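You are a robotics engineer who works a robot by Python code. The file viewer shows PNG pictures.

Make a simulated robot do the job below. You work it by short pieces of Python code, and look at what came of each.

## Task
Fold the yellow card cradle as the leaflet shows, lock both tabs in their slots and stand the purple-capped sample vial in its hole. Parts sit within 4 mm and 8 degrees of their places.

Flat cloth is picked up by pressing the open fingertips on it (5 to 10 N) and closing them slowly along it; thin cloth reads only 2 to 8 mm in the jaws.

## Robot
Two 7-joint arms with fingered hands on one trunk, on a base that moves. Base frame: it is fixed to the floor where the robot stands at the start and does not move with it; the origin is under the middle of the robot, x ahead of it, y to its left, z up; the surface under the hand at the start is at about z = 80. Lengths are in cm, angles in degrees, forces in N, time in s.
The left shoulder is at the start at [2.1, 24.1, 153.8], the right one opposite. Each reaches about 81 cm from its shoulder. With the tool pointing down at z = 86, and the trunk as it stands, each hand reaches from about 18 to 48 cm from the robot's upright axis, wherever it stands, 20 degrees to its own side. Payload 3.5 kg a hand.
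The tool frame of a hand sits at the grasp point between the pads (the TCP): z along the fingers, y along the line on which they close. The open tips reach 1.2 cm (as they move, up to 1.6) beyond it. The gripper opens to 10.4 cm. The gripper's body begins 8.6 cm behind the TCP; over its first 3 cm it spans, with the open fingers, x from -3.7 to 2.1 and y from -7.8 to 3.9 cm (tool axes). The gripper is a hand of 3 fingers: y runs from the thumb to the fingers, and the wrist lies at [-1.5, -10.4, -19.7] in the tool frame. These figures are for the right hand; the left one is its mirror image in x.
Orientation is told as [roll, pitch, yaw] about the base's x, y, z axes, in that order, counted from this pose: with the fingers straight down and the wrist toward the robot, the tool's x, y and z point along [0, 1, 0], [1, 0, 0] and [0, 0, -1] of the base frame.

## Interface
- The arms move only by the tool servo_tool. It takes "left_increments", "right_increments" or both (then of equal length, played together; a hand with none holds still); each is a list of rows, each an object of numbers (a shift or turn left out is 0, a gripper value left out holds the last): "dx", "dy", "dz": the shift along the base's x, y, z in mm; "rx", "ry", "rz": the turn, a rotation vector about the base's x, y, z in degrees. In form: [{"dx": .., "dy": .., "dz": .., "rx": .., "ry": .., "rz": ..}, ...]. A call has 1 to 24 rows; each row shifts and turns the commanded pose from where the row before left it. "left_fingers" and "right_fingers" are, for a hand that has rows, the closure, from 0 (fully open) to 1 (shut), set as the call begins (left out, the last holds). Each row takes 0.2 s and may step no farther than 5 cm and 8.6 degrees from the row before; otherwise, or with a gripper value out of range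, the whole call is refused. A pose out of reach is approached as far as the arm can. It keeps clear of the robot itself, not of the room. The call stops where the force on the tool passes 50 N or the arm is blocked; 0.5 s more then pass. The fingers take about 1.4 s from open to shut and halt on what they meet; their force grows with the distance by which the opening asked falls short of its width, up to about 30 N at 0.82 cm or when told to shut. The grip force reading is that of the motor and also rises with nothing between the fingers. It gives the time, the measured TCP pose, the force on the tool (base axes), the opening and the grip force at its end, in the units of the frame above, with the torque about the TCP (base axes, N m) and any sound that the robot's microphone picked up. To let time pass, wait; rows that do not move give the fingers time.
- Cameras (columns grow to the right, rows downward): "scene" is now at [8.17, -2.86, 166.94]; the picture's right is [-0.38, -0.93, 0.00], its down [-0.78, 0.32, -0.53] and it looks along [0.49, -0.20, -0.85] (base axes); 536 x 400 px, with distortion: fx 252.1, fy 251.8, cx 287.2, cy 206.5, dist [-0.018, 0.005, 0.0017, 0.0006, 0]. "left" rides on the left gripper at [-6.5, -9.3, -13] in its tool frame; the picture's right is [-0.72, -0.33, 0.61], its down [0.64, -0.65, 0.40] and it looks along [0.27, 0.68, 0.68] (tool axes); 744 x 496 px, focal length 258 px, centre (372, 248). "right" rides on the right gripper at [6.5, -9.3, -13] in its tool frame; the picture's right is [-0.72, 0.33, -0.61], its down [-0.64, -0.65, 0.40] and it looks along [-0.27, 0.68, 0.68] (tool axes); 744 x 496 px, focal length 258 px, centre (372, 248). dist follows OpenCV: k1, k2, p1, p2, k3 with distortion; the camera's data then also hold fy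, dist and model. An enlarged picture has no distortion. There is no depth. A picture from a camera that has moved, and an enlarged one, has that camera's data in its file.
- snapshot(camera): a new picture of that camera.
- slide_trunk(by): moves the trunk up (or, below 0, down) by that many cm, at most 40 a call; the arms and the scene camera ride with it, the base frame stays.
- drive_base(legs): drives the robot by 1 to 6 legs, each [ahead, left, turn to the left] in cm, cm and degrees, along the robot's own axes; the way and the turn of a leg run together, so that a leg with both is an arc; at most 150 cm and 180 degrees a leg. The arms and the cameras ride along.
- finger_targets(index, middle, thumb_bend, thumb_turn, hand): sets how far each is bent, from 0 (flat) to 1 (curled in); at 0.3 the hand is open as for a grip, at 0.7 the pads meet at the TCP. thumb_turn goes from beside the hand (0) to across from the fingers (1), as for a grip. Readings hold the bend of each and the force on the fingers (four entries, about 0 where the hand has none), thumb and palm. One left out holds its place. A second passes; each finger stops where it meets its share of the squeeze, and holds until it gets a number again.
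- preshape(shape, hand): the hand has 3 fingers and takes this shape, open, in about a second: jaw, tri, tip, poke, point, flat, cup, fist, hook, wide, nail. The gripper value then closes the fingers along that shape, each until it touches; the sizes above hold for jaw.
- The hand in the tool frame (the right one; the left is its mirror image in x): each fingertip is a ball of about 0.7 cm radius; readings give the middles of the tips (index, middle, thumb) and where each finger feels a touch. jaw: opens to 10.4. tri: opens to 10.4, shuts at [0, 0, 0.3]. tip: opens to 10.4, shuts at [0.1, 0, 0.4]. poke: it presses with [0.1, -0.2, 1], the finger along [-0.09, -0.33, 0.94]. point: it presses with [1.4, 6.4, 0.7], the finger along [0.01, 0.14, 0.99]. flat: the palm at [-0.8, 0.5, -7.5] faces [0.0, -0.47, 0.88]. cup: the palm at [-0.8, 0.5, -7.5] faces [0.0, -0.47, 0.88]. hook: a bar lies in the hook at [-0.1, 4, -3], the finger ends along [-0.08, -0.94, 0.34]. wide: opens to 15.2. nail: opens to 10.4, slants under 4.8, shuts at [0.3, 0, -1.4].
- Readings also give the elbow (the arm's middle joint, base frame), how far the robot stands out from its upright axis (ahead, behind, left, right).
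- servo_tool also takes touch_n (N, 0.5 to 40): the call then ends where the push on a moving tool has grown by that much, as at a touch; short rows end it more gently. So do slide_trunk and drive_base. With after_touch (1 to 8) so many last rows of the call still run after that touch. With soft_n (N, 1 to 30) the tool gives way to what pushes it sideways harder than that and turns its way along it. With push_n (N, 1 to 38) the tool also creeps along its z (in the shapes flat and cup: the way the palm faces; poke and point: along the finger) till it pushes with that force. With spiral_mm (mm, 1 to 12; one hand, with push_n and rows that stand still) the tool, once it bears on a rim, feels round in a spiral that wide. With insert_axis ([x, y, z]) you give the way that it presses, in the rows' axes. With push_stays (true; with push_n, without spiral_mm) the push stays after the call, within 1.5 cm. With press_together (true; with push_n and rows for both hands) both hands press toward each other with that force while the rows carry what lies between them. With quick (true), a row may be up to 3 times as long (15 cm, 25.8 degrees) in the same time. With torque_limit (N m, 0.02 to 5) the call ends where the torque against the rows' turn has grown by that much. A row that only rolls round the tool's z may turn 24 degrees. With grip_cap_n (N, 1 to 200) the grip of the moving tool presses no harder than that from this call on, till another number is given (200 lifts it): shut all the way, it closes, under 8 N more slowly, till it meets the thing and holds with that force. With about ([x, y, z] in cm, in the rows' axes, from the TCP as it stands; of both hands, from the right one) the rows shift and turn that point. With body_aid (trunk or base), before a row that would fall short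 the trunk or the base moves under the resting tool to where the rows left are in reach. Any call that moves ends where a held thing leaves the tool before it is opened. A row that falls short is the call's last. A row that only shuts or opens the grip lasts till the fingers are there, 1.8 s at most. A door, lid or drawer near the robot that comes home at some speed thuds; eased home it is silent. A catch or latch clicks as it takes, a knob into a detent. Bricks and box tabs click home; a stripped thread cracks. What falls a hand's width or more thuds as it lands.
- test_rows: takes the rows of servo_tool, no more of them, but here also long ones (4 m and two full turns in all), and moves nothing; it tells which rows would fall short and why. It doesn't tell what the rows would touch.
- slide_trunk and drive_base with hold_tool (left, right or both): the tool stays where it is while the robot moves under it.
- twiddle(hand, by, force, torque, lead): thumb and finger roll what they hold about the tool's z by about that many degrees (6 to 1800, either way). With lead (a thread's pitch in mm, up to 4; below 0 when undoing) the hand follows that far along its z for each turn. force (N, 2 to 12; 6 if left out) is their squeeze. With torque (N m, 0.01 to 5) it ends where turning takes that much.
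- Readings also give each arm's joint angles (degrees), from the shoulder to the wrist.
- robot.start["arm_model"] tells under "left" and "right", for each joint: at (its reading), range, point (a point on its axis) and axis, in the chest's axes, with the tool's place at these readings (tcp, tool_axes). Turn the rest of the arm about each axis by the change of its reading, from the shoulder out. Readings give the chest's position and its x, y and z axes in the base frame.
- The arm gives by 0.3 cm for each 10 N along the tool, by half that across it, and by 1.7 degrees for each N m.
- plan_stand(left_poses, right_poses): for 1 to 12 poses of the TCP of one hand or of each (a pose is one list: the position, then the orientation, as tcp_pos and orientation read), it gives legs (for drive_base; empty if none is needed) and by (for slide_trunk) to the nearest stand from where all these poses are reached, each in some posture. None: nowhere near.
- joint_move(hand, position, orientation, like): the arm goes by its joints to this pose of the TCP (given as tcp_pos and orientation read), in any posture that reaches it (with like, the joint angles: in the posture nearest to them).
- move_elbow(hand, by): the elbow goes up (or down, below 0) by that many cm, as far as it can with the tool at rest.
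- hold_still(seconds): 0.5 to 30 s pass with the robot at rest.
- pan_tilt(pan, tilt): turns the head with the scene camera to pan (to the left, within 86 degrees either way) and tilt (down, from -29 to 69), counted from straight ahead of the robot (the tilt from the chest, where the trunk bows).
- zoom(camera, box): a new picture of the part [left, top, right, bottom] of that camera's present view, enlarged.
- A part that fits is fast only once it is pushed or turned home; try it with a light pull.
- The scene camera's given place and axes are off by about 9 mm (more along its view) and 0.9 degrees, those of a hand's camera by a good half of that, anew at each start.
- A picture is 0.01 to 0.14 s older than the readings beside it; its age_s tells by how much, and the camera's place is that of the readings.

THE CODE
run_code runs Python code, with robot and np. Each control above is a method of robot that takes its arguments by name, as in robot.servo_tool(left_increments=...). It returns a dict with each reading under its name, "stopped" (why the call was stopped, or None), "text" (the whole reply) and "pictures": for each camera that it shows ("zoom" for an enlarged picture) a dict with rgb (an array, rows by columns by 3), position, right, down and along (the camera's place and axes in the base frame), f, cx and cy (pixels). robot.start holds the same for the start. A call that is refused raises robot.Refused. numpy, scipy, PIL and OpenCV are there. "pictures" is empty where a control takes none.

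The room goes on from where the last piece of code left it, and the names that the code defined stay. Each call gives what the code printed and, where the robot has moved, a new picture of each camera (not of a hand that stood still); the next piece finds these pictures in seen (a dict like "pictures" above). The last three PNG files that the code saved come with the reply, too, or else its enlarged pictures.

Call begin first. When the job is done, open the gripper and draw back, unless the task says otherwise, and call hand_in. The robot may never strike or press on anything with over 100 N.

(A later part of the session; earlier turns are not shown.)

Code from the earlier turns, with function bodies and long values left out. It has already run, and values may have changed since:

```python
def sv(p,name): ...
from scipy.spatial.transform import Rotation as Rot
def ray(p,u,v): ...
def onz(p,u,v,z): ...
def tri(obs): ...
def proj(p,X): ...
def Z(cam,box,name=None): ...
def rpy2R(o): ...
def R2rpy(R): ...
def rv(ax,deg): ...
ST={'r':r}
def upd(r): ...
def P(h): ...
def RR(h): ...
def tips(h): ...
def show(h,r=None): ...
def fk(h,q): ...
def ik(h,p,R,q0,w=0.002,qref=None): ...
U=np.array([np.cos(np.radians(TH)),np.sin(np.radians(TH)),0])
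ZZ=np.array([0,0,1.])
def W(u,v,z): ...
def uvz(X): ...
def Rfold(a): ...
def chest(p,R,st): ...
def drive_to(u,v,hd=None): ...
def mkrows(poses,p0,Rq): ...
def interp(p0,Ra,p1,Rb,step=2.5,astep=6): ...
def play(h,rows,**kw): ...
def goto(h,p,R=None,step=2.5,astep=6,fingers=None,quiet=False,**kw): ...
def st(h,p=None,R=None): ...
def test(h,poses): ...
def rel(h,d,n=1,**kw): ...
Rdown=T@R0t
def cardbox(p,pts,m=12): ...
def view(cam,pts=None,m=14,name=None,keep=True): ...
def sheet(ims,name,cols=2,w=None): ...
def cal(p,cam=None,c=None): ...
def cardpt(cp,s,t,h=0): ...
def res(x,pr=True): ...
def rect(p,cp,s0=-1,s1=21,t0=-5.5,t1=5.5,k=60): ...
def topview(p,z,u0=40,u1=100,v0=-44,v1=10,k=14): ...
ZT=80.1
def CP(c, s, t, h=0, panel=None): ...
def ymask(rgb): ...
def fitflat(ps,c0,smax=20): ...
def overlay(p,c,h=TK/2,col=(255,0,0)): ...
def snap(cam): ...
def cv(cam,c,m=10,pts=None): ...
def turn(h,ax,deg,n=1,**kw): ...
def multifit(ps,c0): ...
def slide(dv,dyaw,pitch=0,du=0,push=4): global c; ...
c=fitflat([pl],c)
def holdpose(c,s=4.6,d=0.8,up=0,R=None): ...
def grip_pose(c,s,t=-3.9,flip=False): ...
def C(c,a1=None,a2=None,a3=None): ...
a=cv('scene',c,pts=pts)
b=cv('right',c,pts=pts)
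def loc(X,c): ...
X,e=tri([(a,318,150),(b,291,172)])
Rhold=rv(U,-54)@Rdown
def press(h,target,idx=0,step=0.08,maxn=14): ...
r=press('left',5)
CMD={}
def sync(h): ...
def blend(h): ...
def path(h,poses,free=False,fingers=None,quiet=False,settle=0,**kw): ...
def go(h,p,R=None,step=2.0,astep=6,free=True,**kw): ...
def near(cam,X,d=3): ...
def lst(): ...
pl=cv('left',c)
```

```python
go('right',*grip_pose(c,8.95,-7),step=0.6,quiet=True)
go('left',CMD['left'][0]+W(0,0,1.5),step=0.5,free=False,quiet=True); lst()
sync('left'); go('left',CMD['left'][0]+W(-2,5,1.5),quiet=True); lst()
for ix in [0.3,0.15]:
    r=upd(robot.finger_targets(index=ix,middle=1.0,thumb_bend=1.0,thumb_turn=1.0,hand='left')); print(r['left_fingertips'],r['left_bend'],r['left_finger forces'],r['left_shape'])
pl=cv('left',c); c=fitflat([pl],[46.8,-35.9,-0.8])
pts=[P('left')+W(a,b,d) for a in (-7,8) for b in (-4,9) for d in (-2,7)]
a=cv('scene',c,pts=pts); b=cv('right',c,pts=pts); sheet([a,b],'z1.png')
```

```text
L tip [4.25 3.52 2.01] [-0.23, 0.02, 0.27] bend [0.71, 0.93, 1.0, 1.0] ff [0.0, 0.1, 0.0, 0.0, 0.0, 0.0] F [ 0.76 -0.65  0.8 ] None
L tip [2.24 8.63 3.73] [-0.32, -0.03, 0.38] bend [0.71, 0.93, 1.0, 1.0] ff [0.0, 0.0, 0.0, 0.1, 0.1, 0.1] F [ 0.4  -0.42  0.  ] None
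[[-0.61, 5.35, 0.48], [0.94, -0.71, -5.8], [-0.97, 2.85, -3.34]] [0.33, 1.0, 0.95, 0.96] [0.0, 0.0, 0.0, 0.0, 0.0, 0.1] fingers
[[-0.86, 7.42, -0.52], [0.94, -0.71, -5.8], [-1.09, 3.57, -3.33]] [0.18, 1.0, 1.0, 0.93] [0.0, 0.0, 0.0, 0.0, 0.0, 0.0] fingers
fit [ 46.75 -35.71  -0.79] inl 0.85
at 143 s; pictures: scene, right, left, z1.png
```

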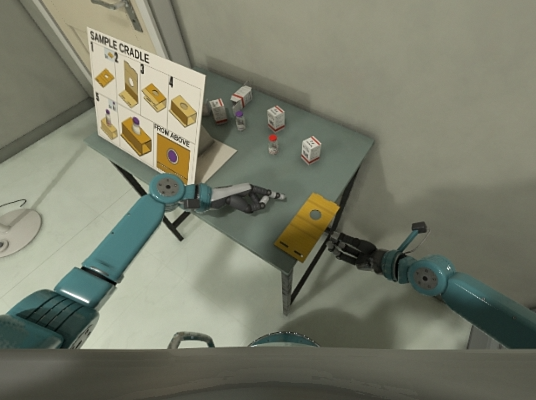

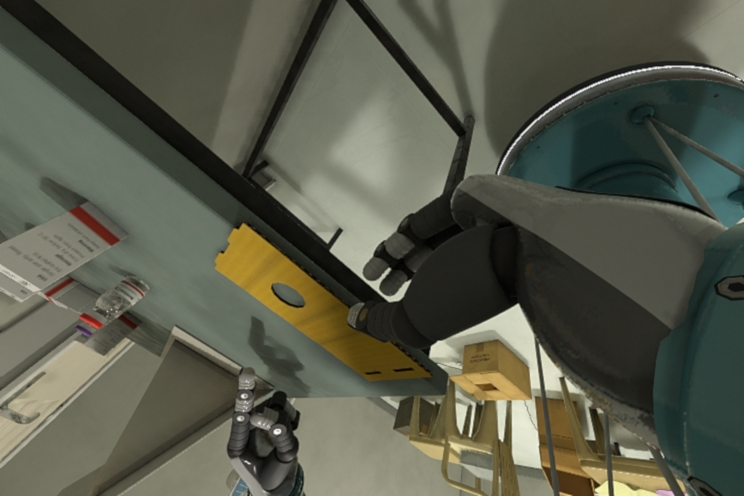

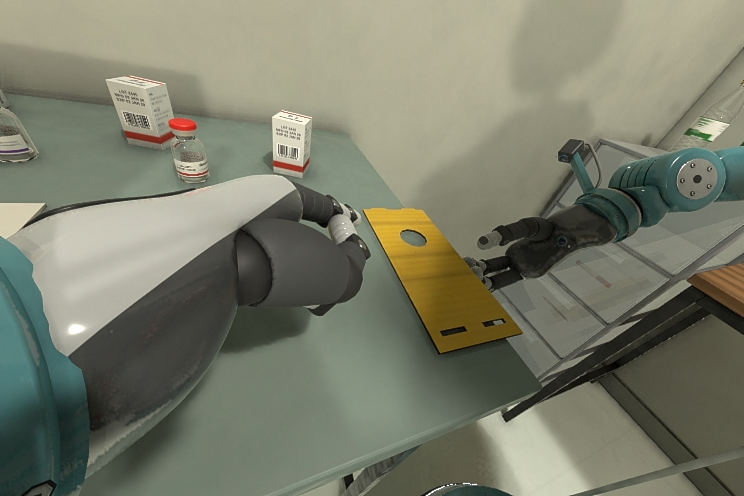

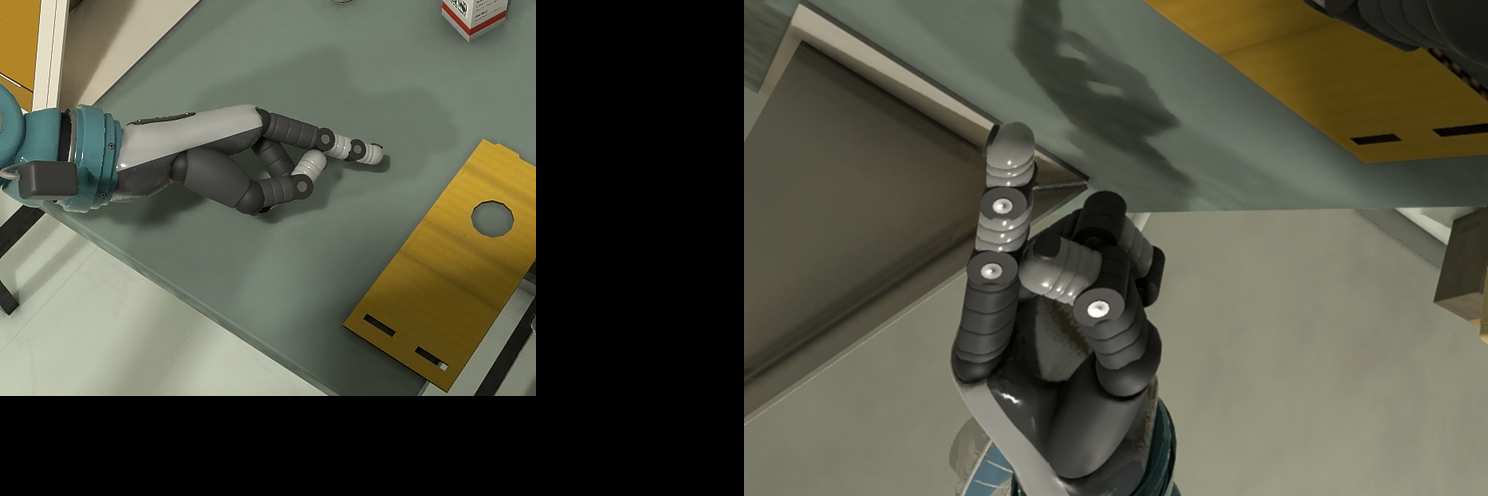

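```python
BALL=np.array([-0.86,7.42,-0.52])
Rhold=rv(ZZ,12)@rv(U,-57)@Rdown@rv([1,0,0],26)
print(uvz(Rhold@np.array([0,.44,.9])),'wrist',uvz(holdpose(c,d=1.0)+Rhold@np.array([1.5,-10.4,-19.7])))
go('left',holdpose(c,s=4.8,d=1.0,up=3),Rhold); lst()
go('left',holdpose(c,s=4.8,d=1.0,up=1.2),Rhold,quiet=True,settle=1); lst()
go('left',holdpose(c,s=4.8,d=1.0,up=0.5),Rhold,quiet=True,settle=1); lst()
def lpress(target,step=0.08,maxn=14):
    for k in range(maxn):
        go('left',CMD['left'][0]-ZZ*step,free=False,quiet=True,settle=2)
        if ST['r']['left_finger forces'][0]>=target: break
    lst()
lpress(5)
for k in range(3): upd(robot.hold_still(seconds=2)); lst()
pl=cv('left',c); fitflat([pl],c)
```

```text
[ 0.18 -0.82 -0.55] wrist [ 39.32 -12.31  92.71]
left uvz [ 44.24 -31.44  85.1 ] F(uvz) [ 0.02 -0.1  -0.6 ] w 3.35 grip 0.0 ff [0.0, 0.1, 0.1, 0.0, 0.1, 0.0] q [ 23.  23. -32.  86.  84. -74.   4.] err [-0.02 -0.21  0.25] 0.7
    left joints allow a turn about the tool's z of [70.0, -150.0]
L tip [4.9  3.05 4.19] [-0.91, 7.52, -0.58] bend [0.17, 1.0, 1.0, 0.93] ff [0.0, 0.1, 0.1, 0.0, 0.1, 0.0] F [ 0.02 -0.1  -0.6 ] None
L tip [4.97 3.11 2.15] [-0.91, 7.52, -0.58] bend [0.17, 1.0, 1.0, 0.93] ff [0.0, 0.0, 0.0, 0.0, 0.0, 0.0] F [0.03 0.31 0.4 ] None
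L tip [4.96 3.19 1.51] [-0.91, 7.52, -0.58] bend [0.17, 1.0, 1.0, 0.93] ff [0.1, 0.0, 0.0, 0.0, 0.1, 0.0] F [-0.16  0.27  0.3 ] None
L tip [7.07 4.23 1.02] [-1.04, 9.25, -2.13] bend [0.04, 1.0, 1.0, 0.93] ff [0.1, 0.0, 0.0, 0.0, 0.0, 0.0] F [-0.49 -0.11 -0.4 ] None
L tip [7.07 4.23 1.02] [-1.04, 9.25, -2.13] bend [0.04, 1.0, 1.0, 0.93] ff [0.0, 0.0, 0.0, 0.0, 0.0, 0.1] F [ 0.44  0.3  -0.7 ] None
L tip [7.07 4.23 1.02] [-1.04, 9.25, -2.13] bend [0.04, 1.0, 1.0, 0.93] ff [0.0, 0.0, 0.0, 0.0, 0.0, 0.0] F [-0.05 -0.22 -0.1 ] None
L tip [7.07 4.23 1.02] [-1.04, 9.25, -2.13] bend [0.04, 1.0, 1.0, 0.93] ff [0.1, 0.1, 0.0, 0.1, 0.0, 0.0] F [0.26 0.67 0.  ] None
fit [ 48.21 -35.29  -3.17] inl 0.61
at 162 s; pictures: scene, left, 212_zoom.png
```

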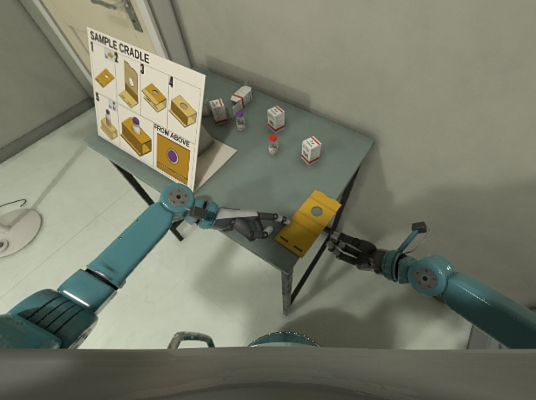

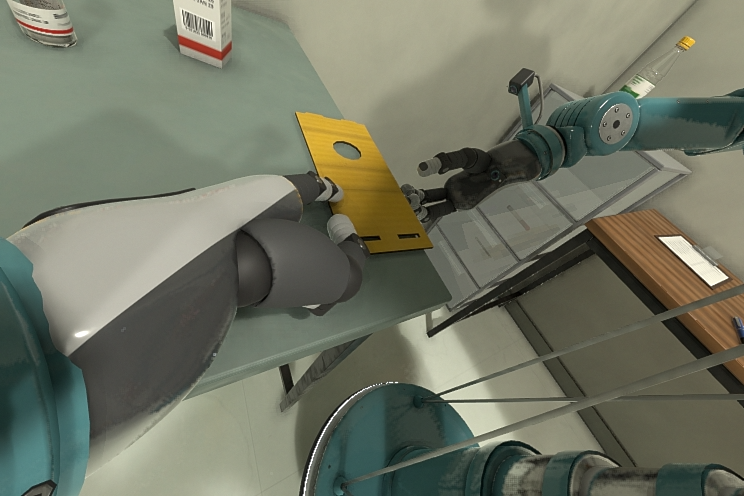

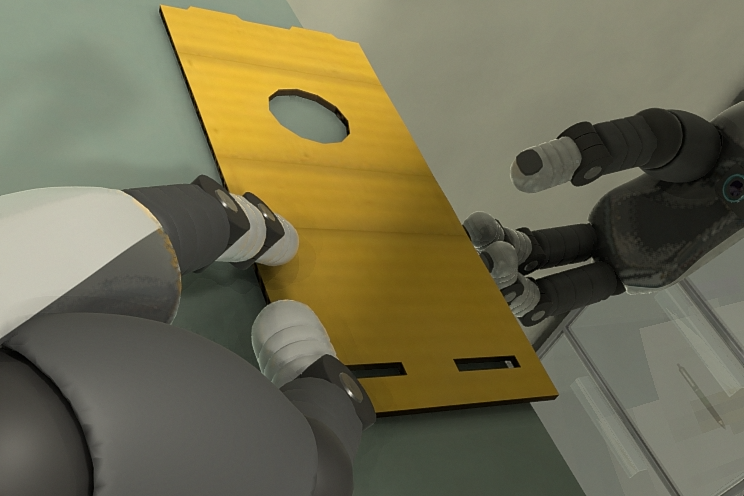

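```python
go('left',CMD['left'][0]+W(0,0,3),step=0.6,free=False,quiet=True)
go('left',CMD['left'][0]+W(0,4,6),quiet=True)
r=upd(robot.preshape(shape='flat',hand='left')); print(r['text'])
pts=[P('left')+W(a,b,d) for a in (-8,12) for b in (-6,12) for d in (-2,9)]
a=cv('scene',c,pts=pts); b=cv('right',c,pts=pts); sheet([a,b],'z1.png')
```

```text
clock: 165.7
left_tcp_pos: [37.51, -36.5, 90.28]
left_orientation: [-59.8, 13.8, -22.6]
left_force: [-0.6, 0.7, 0.2]
left_moment: [0.0, -0.03, -0.02]
left_width: 0.04
left_grip_force: 0.1
left_shape: flat
left_bend: [0.0, 0.06, 0.33, 0.24]
left_finger forces: [0.0, 0.0, 0.0, 0.0, 0.0, 0.0]
left_fingertips: [[-1.26, 9.66, -2.42], [1.15, 9.83, -1.12], [-4.17, 5.57, -4.53]]
left_joint angles: [27.1, 26.7, -28.3, 89.6, 88.5, -79.5, 8.1]
left_elbow: [8.85, -16.27, 99.77]
right_tcp_pos: [45.71, -54.52, 80.04]
right_orientation: [86.6, 89.8, -15.6]
right_force: [-0.2, 0.5, 0.4]
right_moment: [-0.01, -0.01, -0.02]
right_width: 1.89
right_grip_force: 0.2
right_shape: jaw
right_bend: [0.63, 0.63, 0.63, 1.0]
right_finger forces: [0.0, 0.0, 0.0, 0.0, 0.0, 0.0]
right_fingertips: [[0.59, 1.73, 0.4], [-1.16, 1.74, 0.34], [-0.02, -1.66, 0.33]]
right_joint angles: [2.7, 44.0, -41.0, 103.0, 65.7, -23.3, 137.5]
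right_elbow: [26.59, -95.37, 101.52]
trunk travel left (down, up): [-34.3, 41.1]
robot x, y, heading: [5.03, -56.66, 20.7]
stands out: [48.8, 24.0, 43.8, 51.4]
chest position: [8.25, -55.52, 125.02]
chest axes: [[0.931, 0.3524, -0.0951], [-0.354, 0.9352, 0.0], [0.0889, 0.0336, 0.9955]]
head pan, tilt: [0.0, 57.9]
at 166 s; pictures: scene, left, z1.png
```

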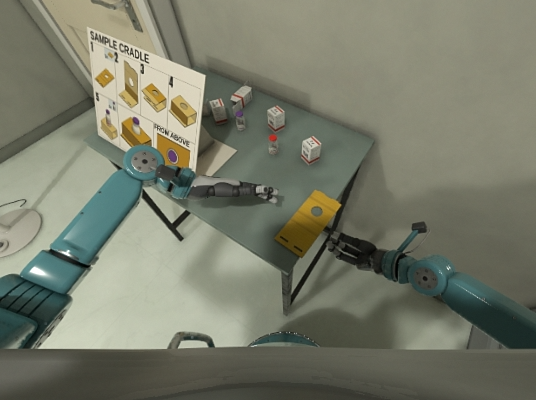

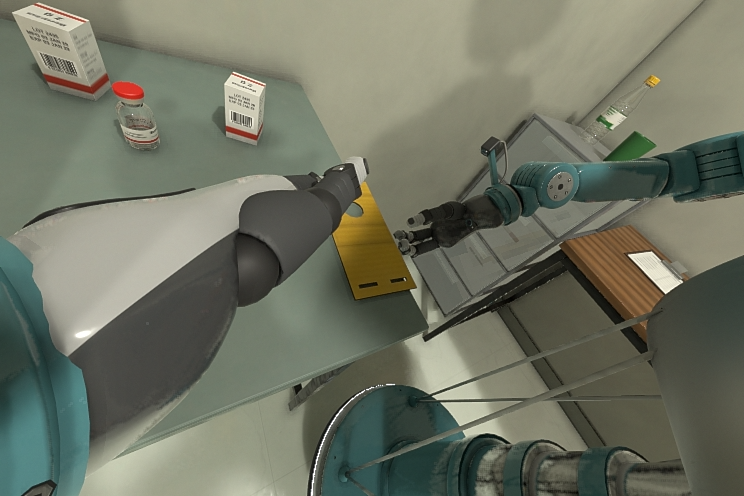

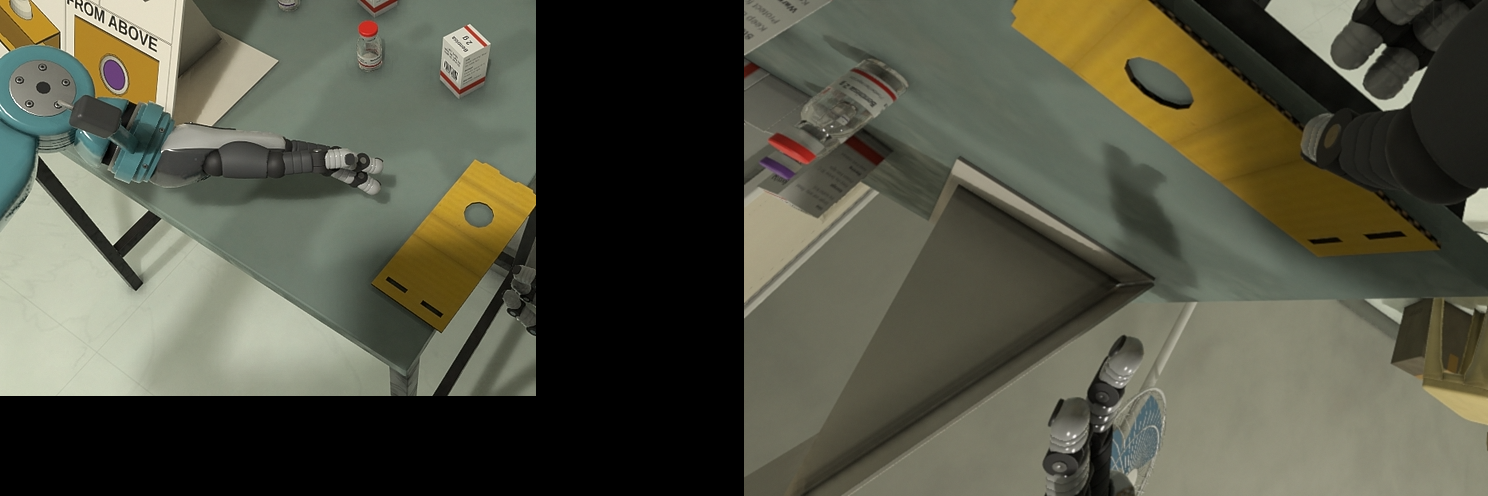

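```python
r=upd(robot.finger_targets(index=0.0,middle=1.0,thumb_bend=1.0,thumb_turn=1.0,hand='left'))
r=upd(robot.hold_still(seconds=1.5)); print(r['left_fingertips'],r['left_bend'])
BALL=np.array([-1.2,9.66,-2.42])
def RH(yaw=15,el=34,rho=12): return rv(ZZ,yaw)@rv(U,-(90-el))@rv(ZZ,-rho*0)@Rdown@rv([0,0,1],rho)@rv([1,0,0],47)
for rho in (12,-12):
    R=RH(rho=rho); print(rho,'finger',uvz(R@np.array([0,.73,.68])),'pad',uvz(R@np.array([0,-.68,.73])),'wrist',uvz(R@(np.array([1.5,-10.4,-19.7])-BALL)),'cam',uvz(R@(np.array([-6.5,-9.3,-13])-BALL)))
```

```text
[[-1.1, 9.62, -2.48], [0.97, -2.08, -3.26], [-1.71, 3.6, -3.42]] [0.01, 0.88, 1.0, 0.88]
12 finger [ 0.21 -0.8  -0.56] pad [-0.97 -0.14 -0.17] wrist [-6.53 22.61 12.42] cam [-9.9  13.07 15.19]
-12 finger [ 0.21 -0.8  -0.56] pad [-0.91 -0.37  0.17] wrist [-7.56 22.09 12.78] cam [-7.46 12.47 16.98]
at 169 s; pictures: scene, left
```

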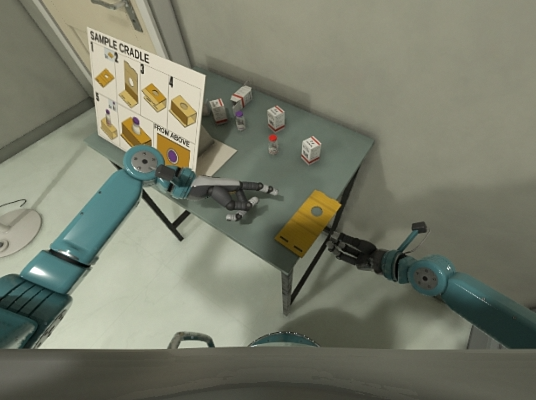

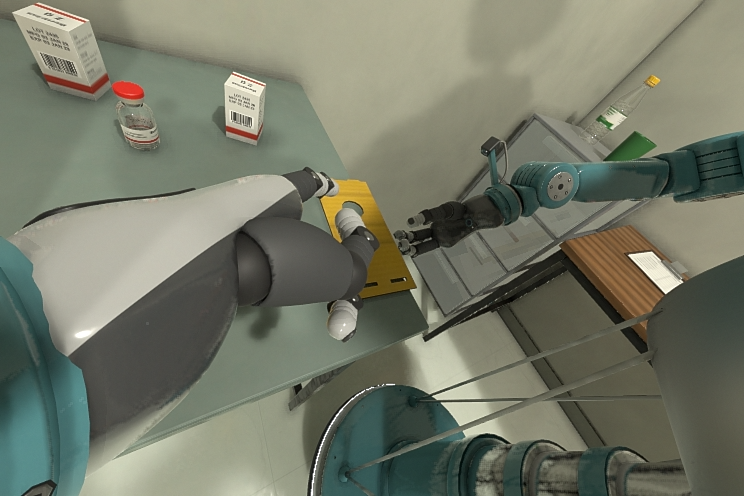

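```python
r=upd(robot.finger_targets(middle=1.0,thumb_bend=1.0,thumb_turn=1.0,hand='left')); print(r['left_fingertips'],r['left_bend'])
Rhold=RH(yaw=24,el=35,rho=12)
def tippose(X,R=None): return X-(Rhold if R is None else R)@BALL
go('left',tippose(W(51,-29,ZT+0.7+3)),Rhold); lst()
go('left',tippose(W(51,-29,ZT+0.7+1.2)),Rhold,quiet=True,settle=1)
go('left',tippose(W(51,-29,ZT+0.7+0.5)),Rhold,quiet=True,settle=1); lst()
def lpress(target,step=0.08,maxn=14,verbose=True):
    for k in range(maxn):
        go('left',CMD['left'][0]-ZZ*step,free=False,quiet=True,settle=2)
        if verbose: lst()
        if sum(ST['r']['left_finger forces'])>=target or ST['r']['left_force'][2]>target+3: break
    if not verbose: lst()
lpress(5,maxn=12)
for k in range(2): upd(robot.hold_still(seconds=2)); lst()
```

```text
[[-1.1, 9.62, -2.48], [1.02, -1.01, -5.49], [-1.11, 3.69, -3.35]] [0.01, 0.98, 1.0, 0.93]
left uvz [ 41.22 -26.51  84.77] F(uvz) [-0.08 -0.12  0.4 ] w 4.45 grip 0.1 ff [0.0, 0.1, 0.0, 0.1, 0.0, 0.1] q [ 31.  25. -34.  77.  88. -87.  -6.] err [-0.05  0.14  0.25] 0.4
    left joints allow a turn about the tool's z of [50.0, -140.0]
L tip [4.09 7.04 3.88] [-1.1, 9.62, -2.48] bend [0.01, 1.0, 1.0, 0.93] ff [0.0, 0.1, 0.0, 0.1, 0.0, 0.1] F [-0.08 -0.12  0.4 ] None
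L tip [3.94 7.05 1.2 ] [-1.1, 9.62, -2.48] bend [0.01, 1.0, 1.0, 0.93] ff [0.1, 0.0, 0.1, 0.1, 0.0, 0.1] F [-0.28  0.35 -0.6 ] None
L tip [4.06 6.88 1.34] [-1.1, 9.62, -2.48] bend [0.01, 1.0, 1.0, 0.93] ff [0.0, 0.0, 0.0, 0.0, 0.0, 0.1] F [ 0.02 -0.1  -0.1 ] None
L tip [4.05 6.96 1.03] [-1.1, 9.62, -2.48] bend [0.01, 1.0, 1.0, 0.93] ff [0.0, 0.0, 0.0, 0.0, 0.0, 0.0] F [-0.36 -0.69 -0.4 ] None
L tip [4.16 6.86 0.92] [-1.1, 9.62, -2.48] bend [0.01, 1.0, 1.0, 0.93] ff [0.0, 0.1, 0.1, 0.1, 0.0, 0.0] F [-1.11 -0.55  0.3 ] None
L tip [4.11 6.82 0.81] [-1.1, 9.62, -2.48] bend [0.01, 1.0, 1.0, 0.93] ff [0.1, 0.1, 0.0, 0.1, 0.0, 0.1] F [0.   0.92 0.  ] None
L tip [4.11 6.82 0.82] [-1.1, 9.62, -2.48] bend [0.01, 1.0, 1.0, 0.93] ff [0.0, 0.0, 0.0, 0.1, 0.0, 0.0] F [-1.5  -0.64 -0.3 ] None
L tip [4.14 7.07 0.87] [-1.1, 9.62, -2.48] bend [0.01, 1.0, 1.0, 0.93] ff [0.0, 0.0, 0.0, 0.0, 0.0, 0.0] F [-0.21 -0.46 -0.7 ] None
L tip [4.04 6.99 0.61] [-1.1, 9.62, -2.48] bend [0.01, 1.0, 1.0, 0.93] ff [0.1, 0.0, 0.1, 0.0, 0.0, 0.0] F [ 0.08  0.12 -0.6 ] None
L tip [4.18 7.06 0.51] [-1.1, 9.62, -2.48] bend [0.01, 1.0, 1.0, 0.93] ff [0.0, 0.0, 0.1, 0.0, 0.1, 0.1] F [-0.29 -0.06  0.2 ] None
L tip [3.76 6.72 0.58] [-1.24, 9.3, -2.15] bend [0.03, 1.0, 1.0, 0.93] ff [0.7, 0.1, 0.0, 0.0, 0.1, 0.0] F [ 0.03 -0.61  1.1 ] [[-0.72, 9.54, -1.81], None, None]
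L tip [3.87 6.72 0.45] [-1.17, 9.44, -2.17] bend [0.03, 1.0, 1.0, 0.93] ff [0.5, 0.1, 0.0, 0.0, 0.0, 0.0] F [0.25 0.26 0.3 ] [[-0.61, 9.49, -1.86], None, None]
L tip [4.44 6.99 0.55] [-1.08, 9.85, -2.73] bend [0.0, 1.0, 1.0, 0.93] ff [2.1, 0.1, 0.1, 0.0, 0.0, 0.0] F [-0.53 -0.83  1.9 ] [[-0.61, 9.99, -2.43], None, None]
L tip [4.67 7.07 0.59] [-1.31, 9.89, -2.86] bend [0.0, 1.0, 1.0, 0.93] ff [1.5, 0.0, 0.1, 0.0, 0.1, 0.0] F [ 0.16 -0.27  1.4 ] [[-0.75, 10.08, -2.49], None, None]
L tip [5.54 7.55 0.55] [-1.06, 10.54, -3.58] bend [0.0, 1.0, 1.0, 0.93] ff [0.8, 0.0, 0.1, 0.1, 0.1, 0.1] F [-1.16  0.15  1.7 ] [[-0.46, 10.59, -3.27], None, None]
L tip [3.75 6.62 0.45] [-1.44, 9.32, -2.11] bend [0.03, 1.0, 1.0, 0.93] ff [3.3, 0.1, 0.0, 0.0, 0.0, 0.0] F [-1.82 -1.94  3.1 ] [[-1.03, 9.88, -1.92], None, None]
at 186 s; pictures: scene, right, left
```

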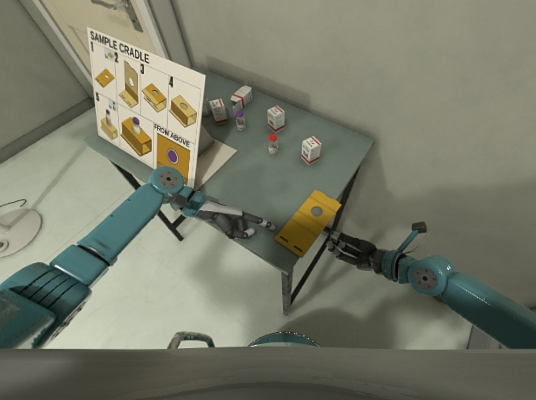

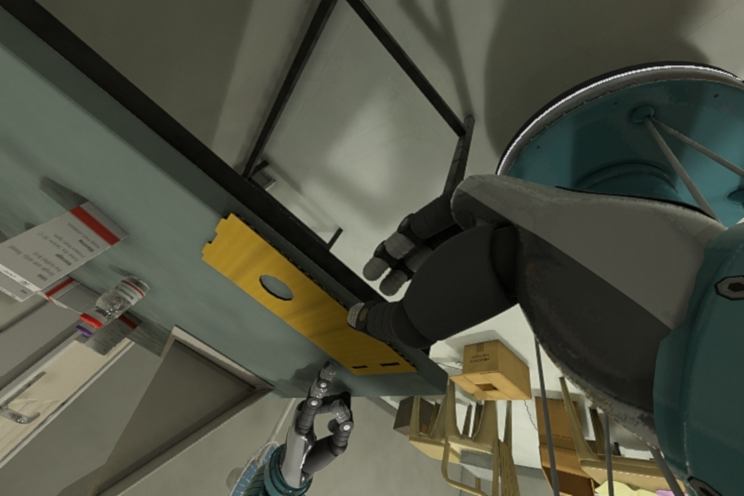

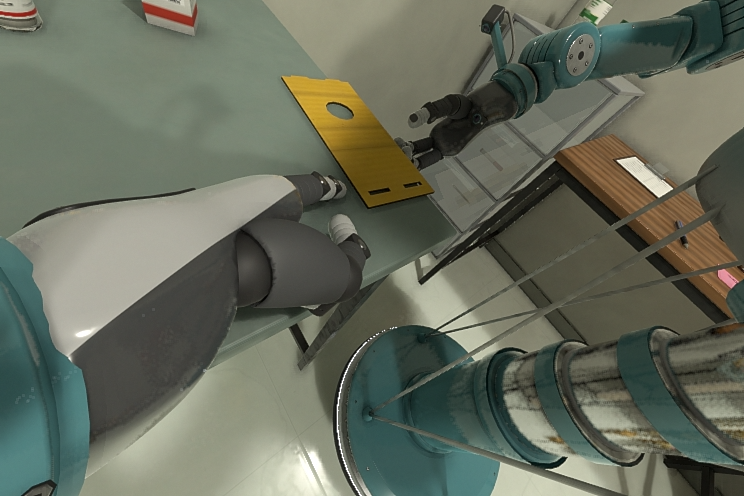

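```python
go('left',CMD['left'][0]+W(0,0,5),step=0.8,free=False,quiet=True)
r=upd(robot.preshape(shape='point',hand='left'))
r=upd(robot.hold_still(seconds=1.5)); print(r['left_fingertips'],r['left_bend'],r['left_width'])
BALL=np.array(r['left_fingertips'][0])
def RH(yaw=15,el=34,rho=0,th=10): return rv(ZZ,yaw)@rv(U,-(90-el))@Rdown@rv([0,0,1],rho)@rv([1,0,0],th)
Rhold=RH(yaw=10,el=40,rho=0,th=16)
print('wrist',uvz(Rhold@(np.array([1.5,-10.4,-19.7])-BALL)),[uvz(Rhold@(np.array(t)-BALL)) for t in r['left_fingertips']])
go('left',tippose(W(51,-29,ZT+0.7+4)),Rhold); lst()
pts=[P('left')+W(a,b,d) for a in (-6,10) for b in (-4,10) for d in (-3,7)]
a=cv('scene',c,pts=pts); b=cv('right',c,pts=pts); sheet([a,b],'z1.png')
```

```text
[[-1.4, 6.12, -0.03], [0.98, -0.77, -5.8], [-1.8, 3.1, -2.73]] [0.29, 1.0, 0.99, 0.87] 0.03
wrist [-13.74  17.72  12.86] [array([0., 0., 0.]), array([-6.21,  6.25,  2.96]), array([-2.54,  1.96,  2.51])]
left uvz [ 44.8  -27.93  84.77] F(uvz) [ 0.88 -0.73  0.1 ] w 0.03 grip 0.0 ff [0.0, 0.0, 0.0, 0.1, 0.1, 0.0] q [ 20.  27. -29.  93.  78. -68.   5.] err [-0.03 -0.04 -0.02] 0.1
    left joints allow a turn about the tool's z of [80.0, -160.0]
L tip [4.14 6.74 4.68] [-1.4, 6.12, -0.03] bend [0.29, 1.0, 0.99, 0.87] ff [0.0, 0.0, 0.0, 0.1, 0.1, 0.0] F [ 0.88 -0.73  0.1 ] None
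at 192 s; pictures: scene, right, left, z1.png
```

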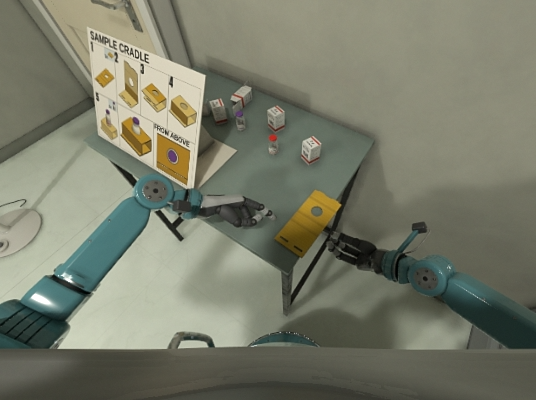

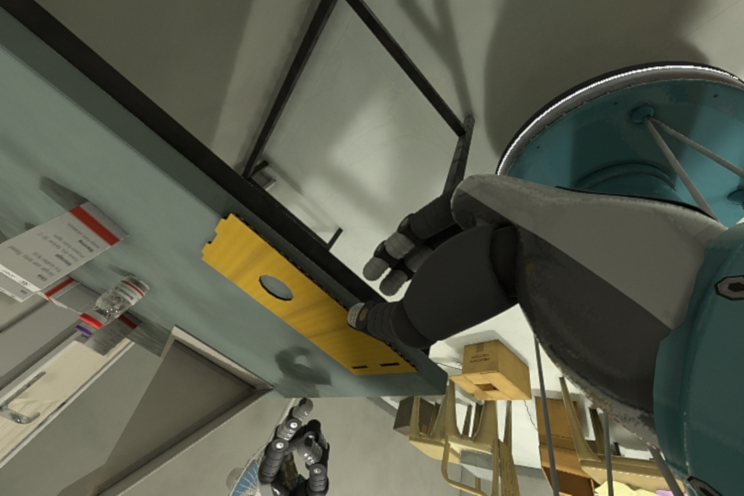

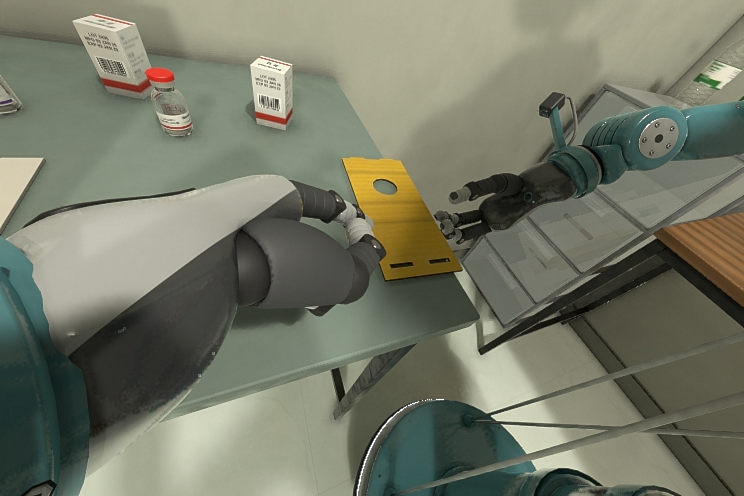

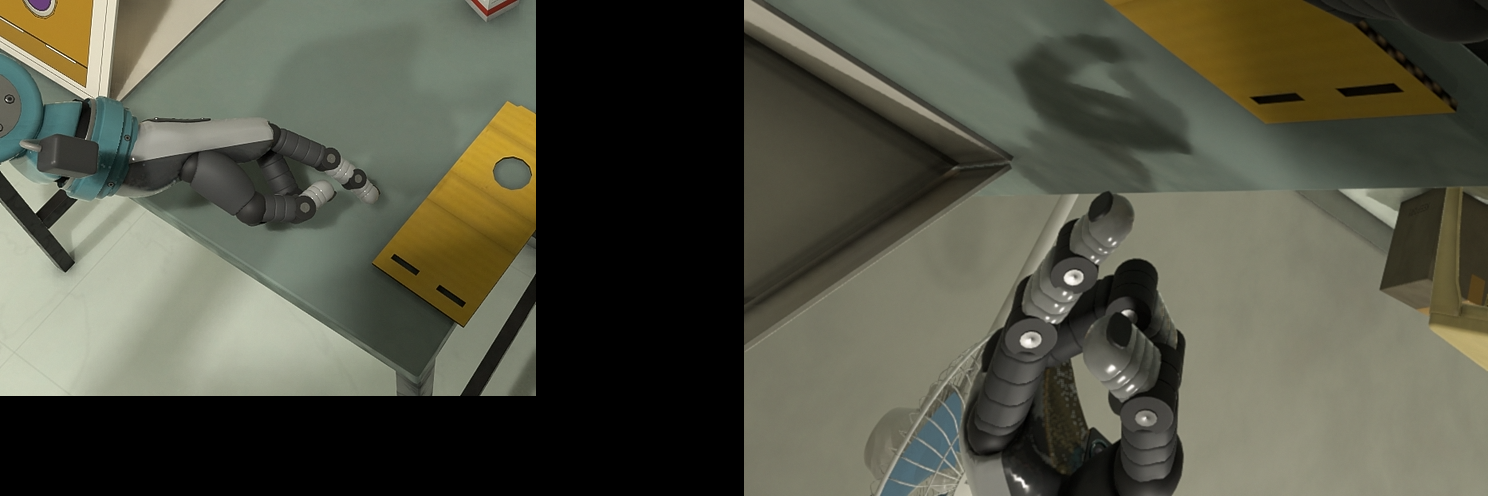

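```python
go('left',tippose(W(51,-29,ZT+0.7+1.2)),Rhold,quiet=True,settle=1)
go('left',tippose(W(51,-29,ZT+0.7+0.2)),Rhold,quiet=True,settle=1); lst()
lpress(5,maxn=12)
for k in range(3): upd(robot.hold_still(seconds=2)); lst()
```

```text
L tip [4.13 6.66 0.86] [-1.4, 6.12, -0.03] bend [0.29, 1.0, 0.99, 0.87] ff [0.0, 0.1, 0.0, 0.1, 0.0, 0.1] F [-0.2  -0.04 -0.4 ] None
L tip [4.05 6.75 0.81] [-1.4, 6.12, -0.03] bend [0.29, 1.0, 0.99, 0.87] ff [0.1, 0.0, 0.0, 0.0, 0.1, 0.0] F [-0.09 -0.53  0.3 ] None
L tip [4.16 6.74 0.82] [-1.4, 6.12, -0.03] bend [0.29, 1.0, 0.99, 0.87] ff [0.0, 0.0, 0.0, 0.0, 0.0, 0.0] F [ 0.12 -0.08 -0.3 ] None
L tip [4.24 6.94 0.74] [-1.4, 6.12, -0.03] bend [0.29, 1.0, 0.99, 0.87] ff [0.1, 0.0, 0.1, 0.0, 0.0, 0.0] F [-0.54  0.6   0.2 ] None
L tip [4.33 6.68 0.69] [-1.41, 6.32, -0.01] bend [0.29, 1.0, 0.99, 0.87] ff [0.8, 0.0, 0.1, 0.0, 0.1, 0.0] F [ 0.12 -0.08  0.5 ] [[-1.1, 6.92, 0.48], None, None]
L tip [4.31 6.69 0.68] [-1.41, 6.32, -0.01] bend [0.29, 1.0, 0.99, 0.87] ff [1.1, 0.0, 0.1, 0.1, 0.1, 0.0] F [-0.01 -0.41  1.4 ] [[-1.1, 6.88, 0.46], None, None]
L tip [4.35 6.77 0.54] [-1.41, 6.32, -0.01] bend [0.29, 1.0, 0.99, 0.87] ff [2.0, 0.0, 0.0, 0.0, 0.0, 0.1] F [ 0.33 -0.54  2.2 ] [[-1.11, 6.94, 0.49], None, None]
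L tip [4.18 6.84 0.47] [-1.37, 6.14, -0.02] bend [0.29, 1.0, 0.99, 0.87] ff [5.4, 0.0, 0.0, 0.1, 0.1, 0.0] F [ 0.5 -0.4  5.7] [[-1.12, 6.8, 0.48], None, None]
L tip [4.14 6.79 0.54] [-1.37, 6.14, -0.02] bend [0.29, 1.0, 0.99, 0.87] ff [6.0, 0.0, 0.0, 0.0, 0.1, 0.0] F [-1.63 -0.05  5.5 ] [[-1.03, 6.93, 0.52], None, None]
L tip [4.24 6.73 0.41] [-1.35, 6.26, 0.07] bend [0.29, 1.0, 0.99, 0.87] ff [5.7, 0.1, 0.0, 0.1, 0.0, 0.1] F [-2.57 -0.88  5.4 ] [[-0.99, 6.89, 0.51], None, None]
L tip [4.24 6.73 0.41] [-1.35, 6.26, 0.07] bend [0.29, 1.0, 0.99, 0.87] ff [5.7, 0.0, 0.1, 0.1, 0.0, 0.1] F [-2.5  -0.76  5.6 ] [[-1.0, 6.85, 0.48], None, None]
at 205 s; pictures: scene, right, left
```

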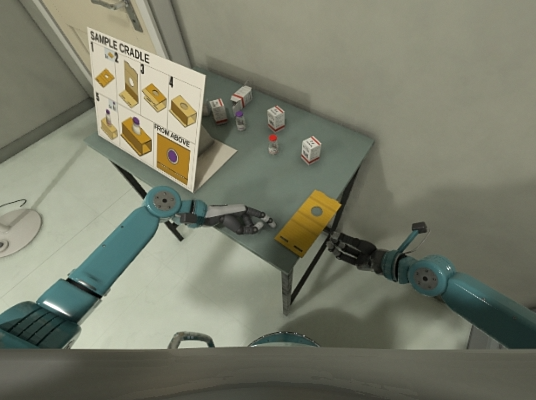

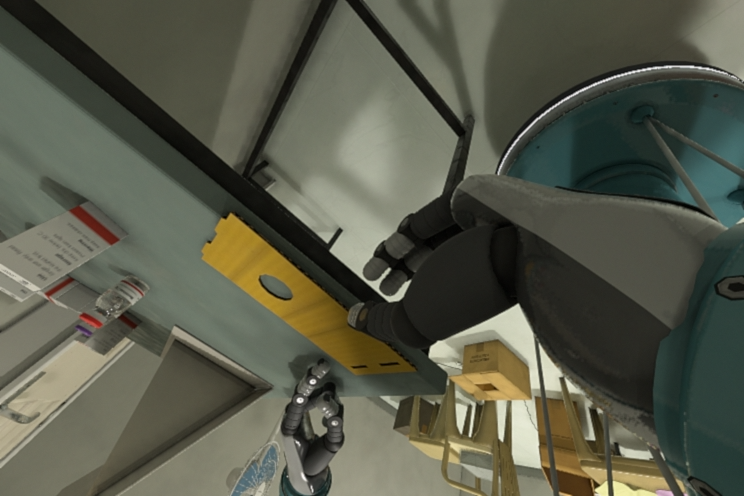

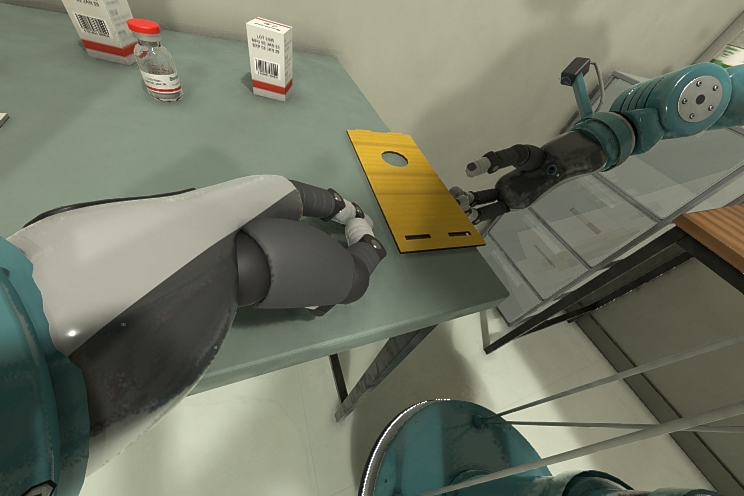

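```python
go('left',CMD['left'][0]+W(0,0,2.0),step=0.5,free=False,quiet=True)
pl=cv('left',c); c=fitflat([pl],[48.2,-35.3,-3.2]); ps=cv('scene',c); fitflat([ps],c)
BALL=np.array([-1.4,6.2,-0.03])
go('left',holdpose(c,s=4.6,d=0.9,up=1.0),Rhold,quiet=True,settle=1)
go('left',holdpose(c,s=4.6,d=0.9,up=0.1),Rhold,quiet=True,settle=1); lst()
lpress(3.5,maxn=9)
pl=cv('left',c); c=fitflat([pl],c)
go('left',CMD['left'][0]+W(0,-1.1,0),step=0.15,free=False,quiet=True,settle=2); lst()
pl=cv('left',c); c=fitflat([pl],c+[0,-1,0,0,0,0])
for k in range(2):
    upd(robot.hold_still(seconds=3)); lst(); pl=cv('left',c); c=fitflat([pl],c)
sheet([overlay(pl,c)],'z1.png',cols=1)
```

```text
fit [ 47.97 -35.08  -3.21] inl 0.98
fit [ 48.06 -35.31  -3.37] inl 0.98
L tip [4.7  3.39 0.97] [-1.35, 6.26, 0.07] bend [0.29, 1.0, 0.99, 0.87] ff [0.0, 0.1, 0.0, 0.1, 0.0, 0.0] F [0.25 0.26 0.8 ] None
L tip [4.56 3.46 0.91] [-1.35, 6.26, 0.07] bend [0.29, 1.0, 0.99, 0.87] ff [0.0, 0.0, 0.1, 0.0, 0.1, 0.1] F [ 0.22 -0.05  0.7 ] None
L tip [4.57 3.42 0.78] [-1.35, 6.26, 0.07] bend [0.29, 1.0, 0.99, 0.87] ff [0.0, 0.1, 0.1, 0.0, 0.0, 0.0] F [ 0.62  0.44 -0.4 ] None
L tip [4.57 3.14 0.74] [-1.35, 6.26, 0.07] bend [0.29, 1.0, 0.99, 0.87] ff [0.5, 0.0, 0.0, 0.1, 0.0, 0.0] F [ 0.64  0.35 -0.2 ] [[-1.15, 6.93, 0.53], None, None]
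L tip [4.67 3.28 0.85] [-1.35, 6.26, 0.07] bend [0.28, 1.0, 0.99, 0.87] ff [2.1, 0.0, 0.0, 0.1, 0.0, 0.1] F [-1.28  0.23  2.1 ] [[-1.09, 6.94, 0.49], None, None]
L tip [4.78 3.21 0.86] [-1.5, 6.34, 0.11] bend [0.29, 1.0, 0.99, 0.87] ff [4.2, 0.0, 0.0, 0.0, 0.1, 0.0] F [ 0.13 -0.59  4.1 ] [[-1.04, 6.94, 0.53], None, None]
fit [ 48.1  -35.11  -3.04] inl 0.87
L tip [4.7  2.45 0.91] [-1.38, 6.25, -0.07] bend [0.29, 1.0, 0.99, 0.87] ff [3.7, 0.1, 0.0, 0.0, 0.0, 0.0] F [-0.49 -0.11  4.4 ] [[-1.08, 6.83, 0.54], None, None]
fit [ 48.14 -36.09  -1.69] inl 0.81
L tip [4.73 3.26 0.88] [-1.38, 6.33, -0.01] bend [0.29, 1.0, 0.99, 0.87] ff [4.0, 0.0, 0.0, 0.0, 0.0, 0.0] F [-0.54  0.6   4.9 ] [[-1.06, 6.94, 0.49], None, None]
fit [ 48.14 -36.08  -1.72] inl 0.83
L tip [4.7  3.26 0.89] [-1.38, 6.33, -0.01] bend [0.29, 1.0, 0.99, 0.87] ff [4.4, 0.1, 0.1, 0.1, 0.0, 0.1] F [-0.17 -0.14  5.3 ] [[-1.09, 6.9, 0.51], None, None]
fit [ 48.28 -36.29  -1.73] inl 0.74
at 219 s; pictures: scene, left, z1.png
```

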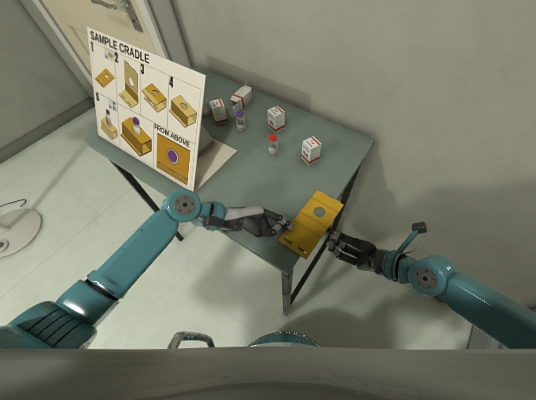

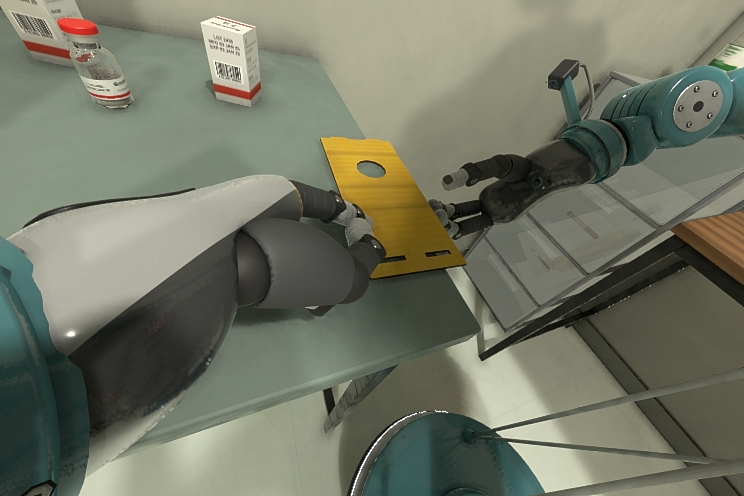

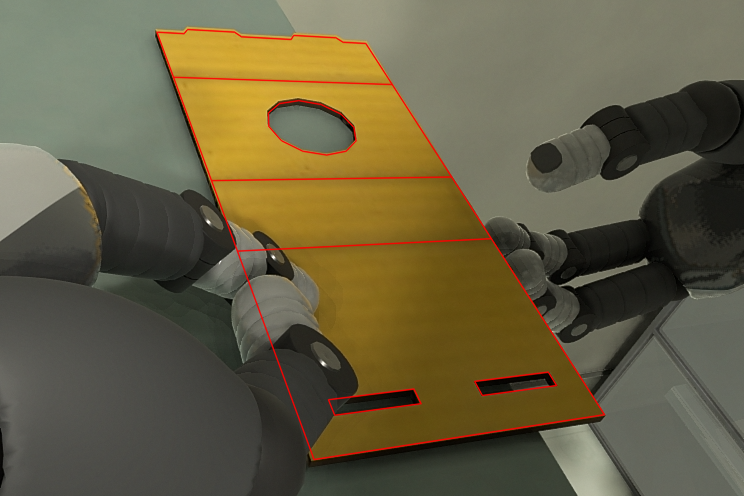

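```python
lpress(5.5,maxn=2,verbose=False)
cs=[c[:3]]
for k in range(2):
    cs.append(fitflat([cv('left',c)],c)[:3]); cs.append(fitflat([cv('scene',c)],c)[:3])
    go('right',*grip_pose(c,8.95,-6.5+0.5*k),fingers=0.82,quiet=True,settle=1)
c=np.r_[np.mean(cs,0),0,0,0]; print(c)
go('right',*grip_pose(c,8.95,-3.87),step=0.4,settle=1)
def rst():
    r=ST['r']; print('R',loc(P('right'),c),'w',r['right_width'],'g',r['right_grip_force'],'ff',r['right_finger forces'],'F',uvz(r['right_force']),'M',uvz(r['right_moment']),r['right_fingertips'],r.get('right_touch'))
rst()
upd(robot.servo_tool(right_increments=[{}]*6,right_fingers=1.0,grip_cap_n=5)); rst(); lst()
upd(robot.hold_still(seconds=1.5)); rst(); lst()
pl=cv('left',c); fitflat([pl],c)
sheet([overlay(pl,c),near('right',P('right'),2)],'z1.png')
```

```text
L tip [4.52 3.56 0.84] [-1.41, 6.25, 0.0] bend [0.29, 1.0, 0.99, 0.87] ff [6.3, 0.0, 0.0, 0.1, 0.1, 0.1] F [-1.63 -0.05  5.9 ] [[-1.09, 6.88, 0.55], None, None]
fit [ 48.36 -36.11  -1.68] inl 0.8
fit [ 48.22 -36.33  -1.81] inl 0.9
fit [ 48.36 -36.11  -1.66] inl 0.81
fit [ 48.23 -36.33  -1.83] inl 0.92
[ 48.29 -36.23  -1.74   0.     0.     0.  ]
right uvz [ 57.25 -40.46  80.12] F(uvz) [ 0.85 -0.12  0.5 ] w 1.89 grip 0.0 ff [0.0, 0.1, 0.1, 0.0, 0.1, 0.0] q [  4.  38. -39. 101.  58. -27. 143.] err [ 0.14 -0.08 -0.1 ] 0.5
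    left_touch [[-1.07, 6.95, 0.48], None, None]
    right joints allow a turn about the tool's z of [110.0, -150.0]
R [ 9.09 -3.95  0.02] w 1.89 g 0.0 ff [0.0, 0.1, 0.1, 0.0, 0.1, 0.0] F [ 0.85 -0.12  0.5 ] M [0.01 0.01 0.01] [[0.59, 1.73, 0.4], [-1.16, 1.74, 0.34], [-0.02, -1.66, 0.33]] None
R [ 9.08 -3.98  0.02] w 0.0 g 5.0 ff [2.8, 3.6, 0.0, 0.1, 5.4, 0.1] F [ 0.15  0.24 -0.3 ] M [ 0.   -0.05  0.01] [[0.59, 0.73, 0.43], [-1.1, 0.81, 0.5], [0.01, -0.62, 0.23]] [[0.57, 0.18, 0.43], [-1.08, 0.26, 0.49], [-0.01, -0.05, 0.28]]
L tip [4.48 3.34 0.79] [-1.41, 6.29, 0.1] bend [0.29, 1.0, 0.99, 0.87] ff [7.0, 0.0, 0.0, 0.0, 0.0, 0.0] F [-1.01  0.39  6.6 ] [[-1.14, 6.88, 0.45], None, None]
R [ 9.08 -3.98  0.02] w 0.0 g 5.7 ff [2.6, 3.6, 0.0, 0.1, 5.4, 0.0] F [-0.49 -1.03  0.4 ] M [-0.   -0.03  0.01] [[0.59, 0.73, 0.43], [-1.1, 0.81, 0.5], [0.01, -0.62, 0.23]] [[0.56, 0.15, 0.43], [-1.14, 0.2, 0.53], [-0.02, -0.1, 0.32]]
L tip [4.49 3.36 0.8 ] [-1.41, 6.29, 0.1] bend [0.29, 1.0, 0.99, 0.87] ff [6.8, 0.1, 0.1, 0.0, 0.1, 0.0] F [-0.89  0.31  6.4 ] [[-0.99, 6.78, 0.6], None, None]
fit [ 48.29 -36.12  -1.55] inl 0.7
at 228 s; pictures: scene, right, z1.png
```

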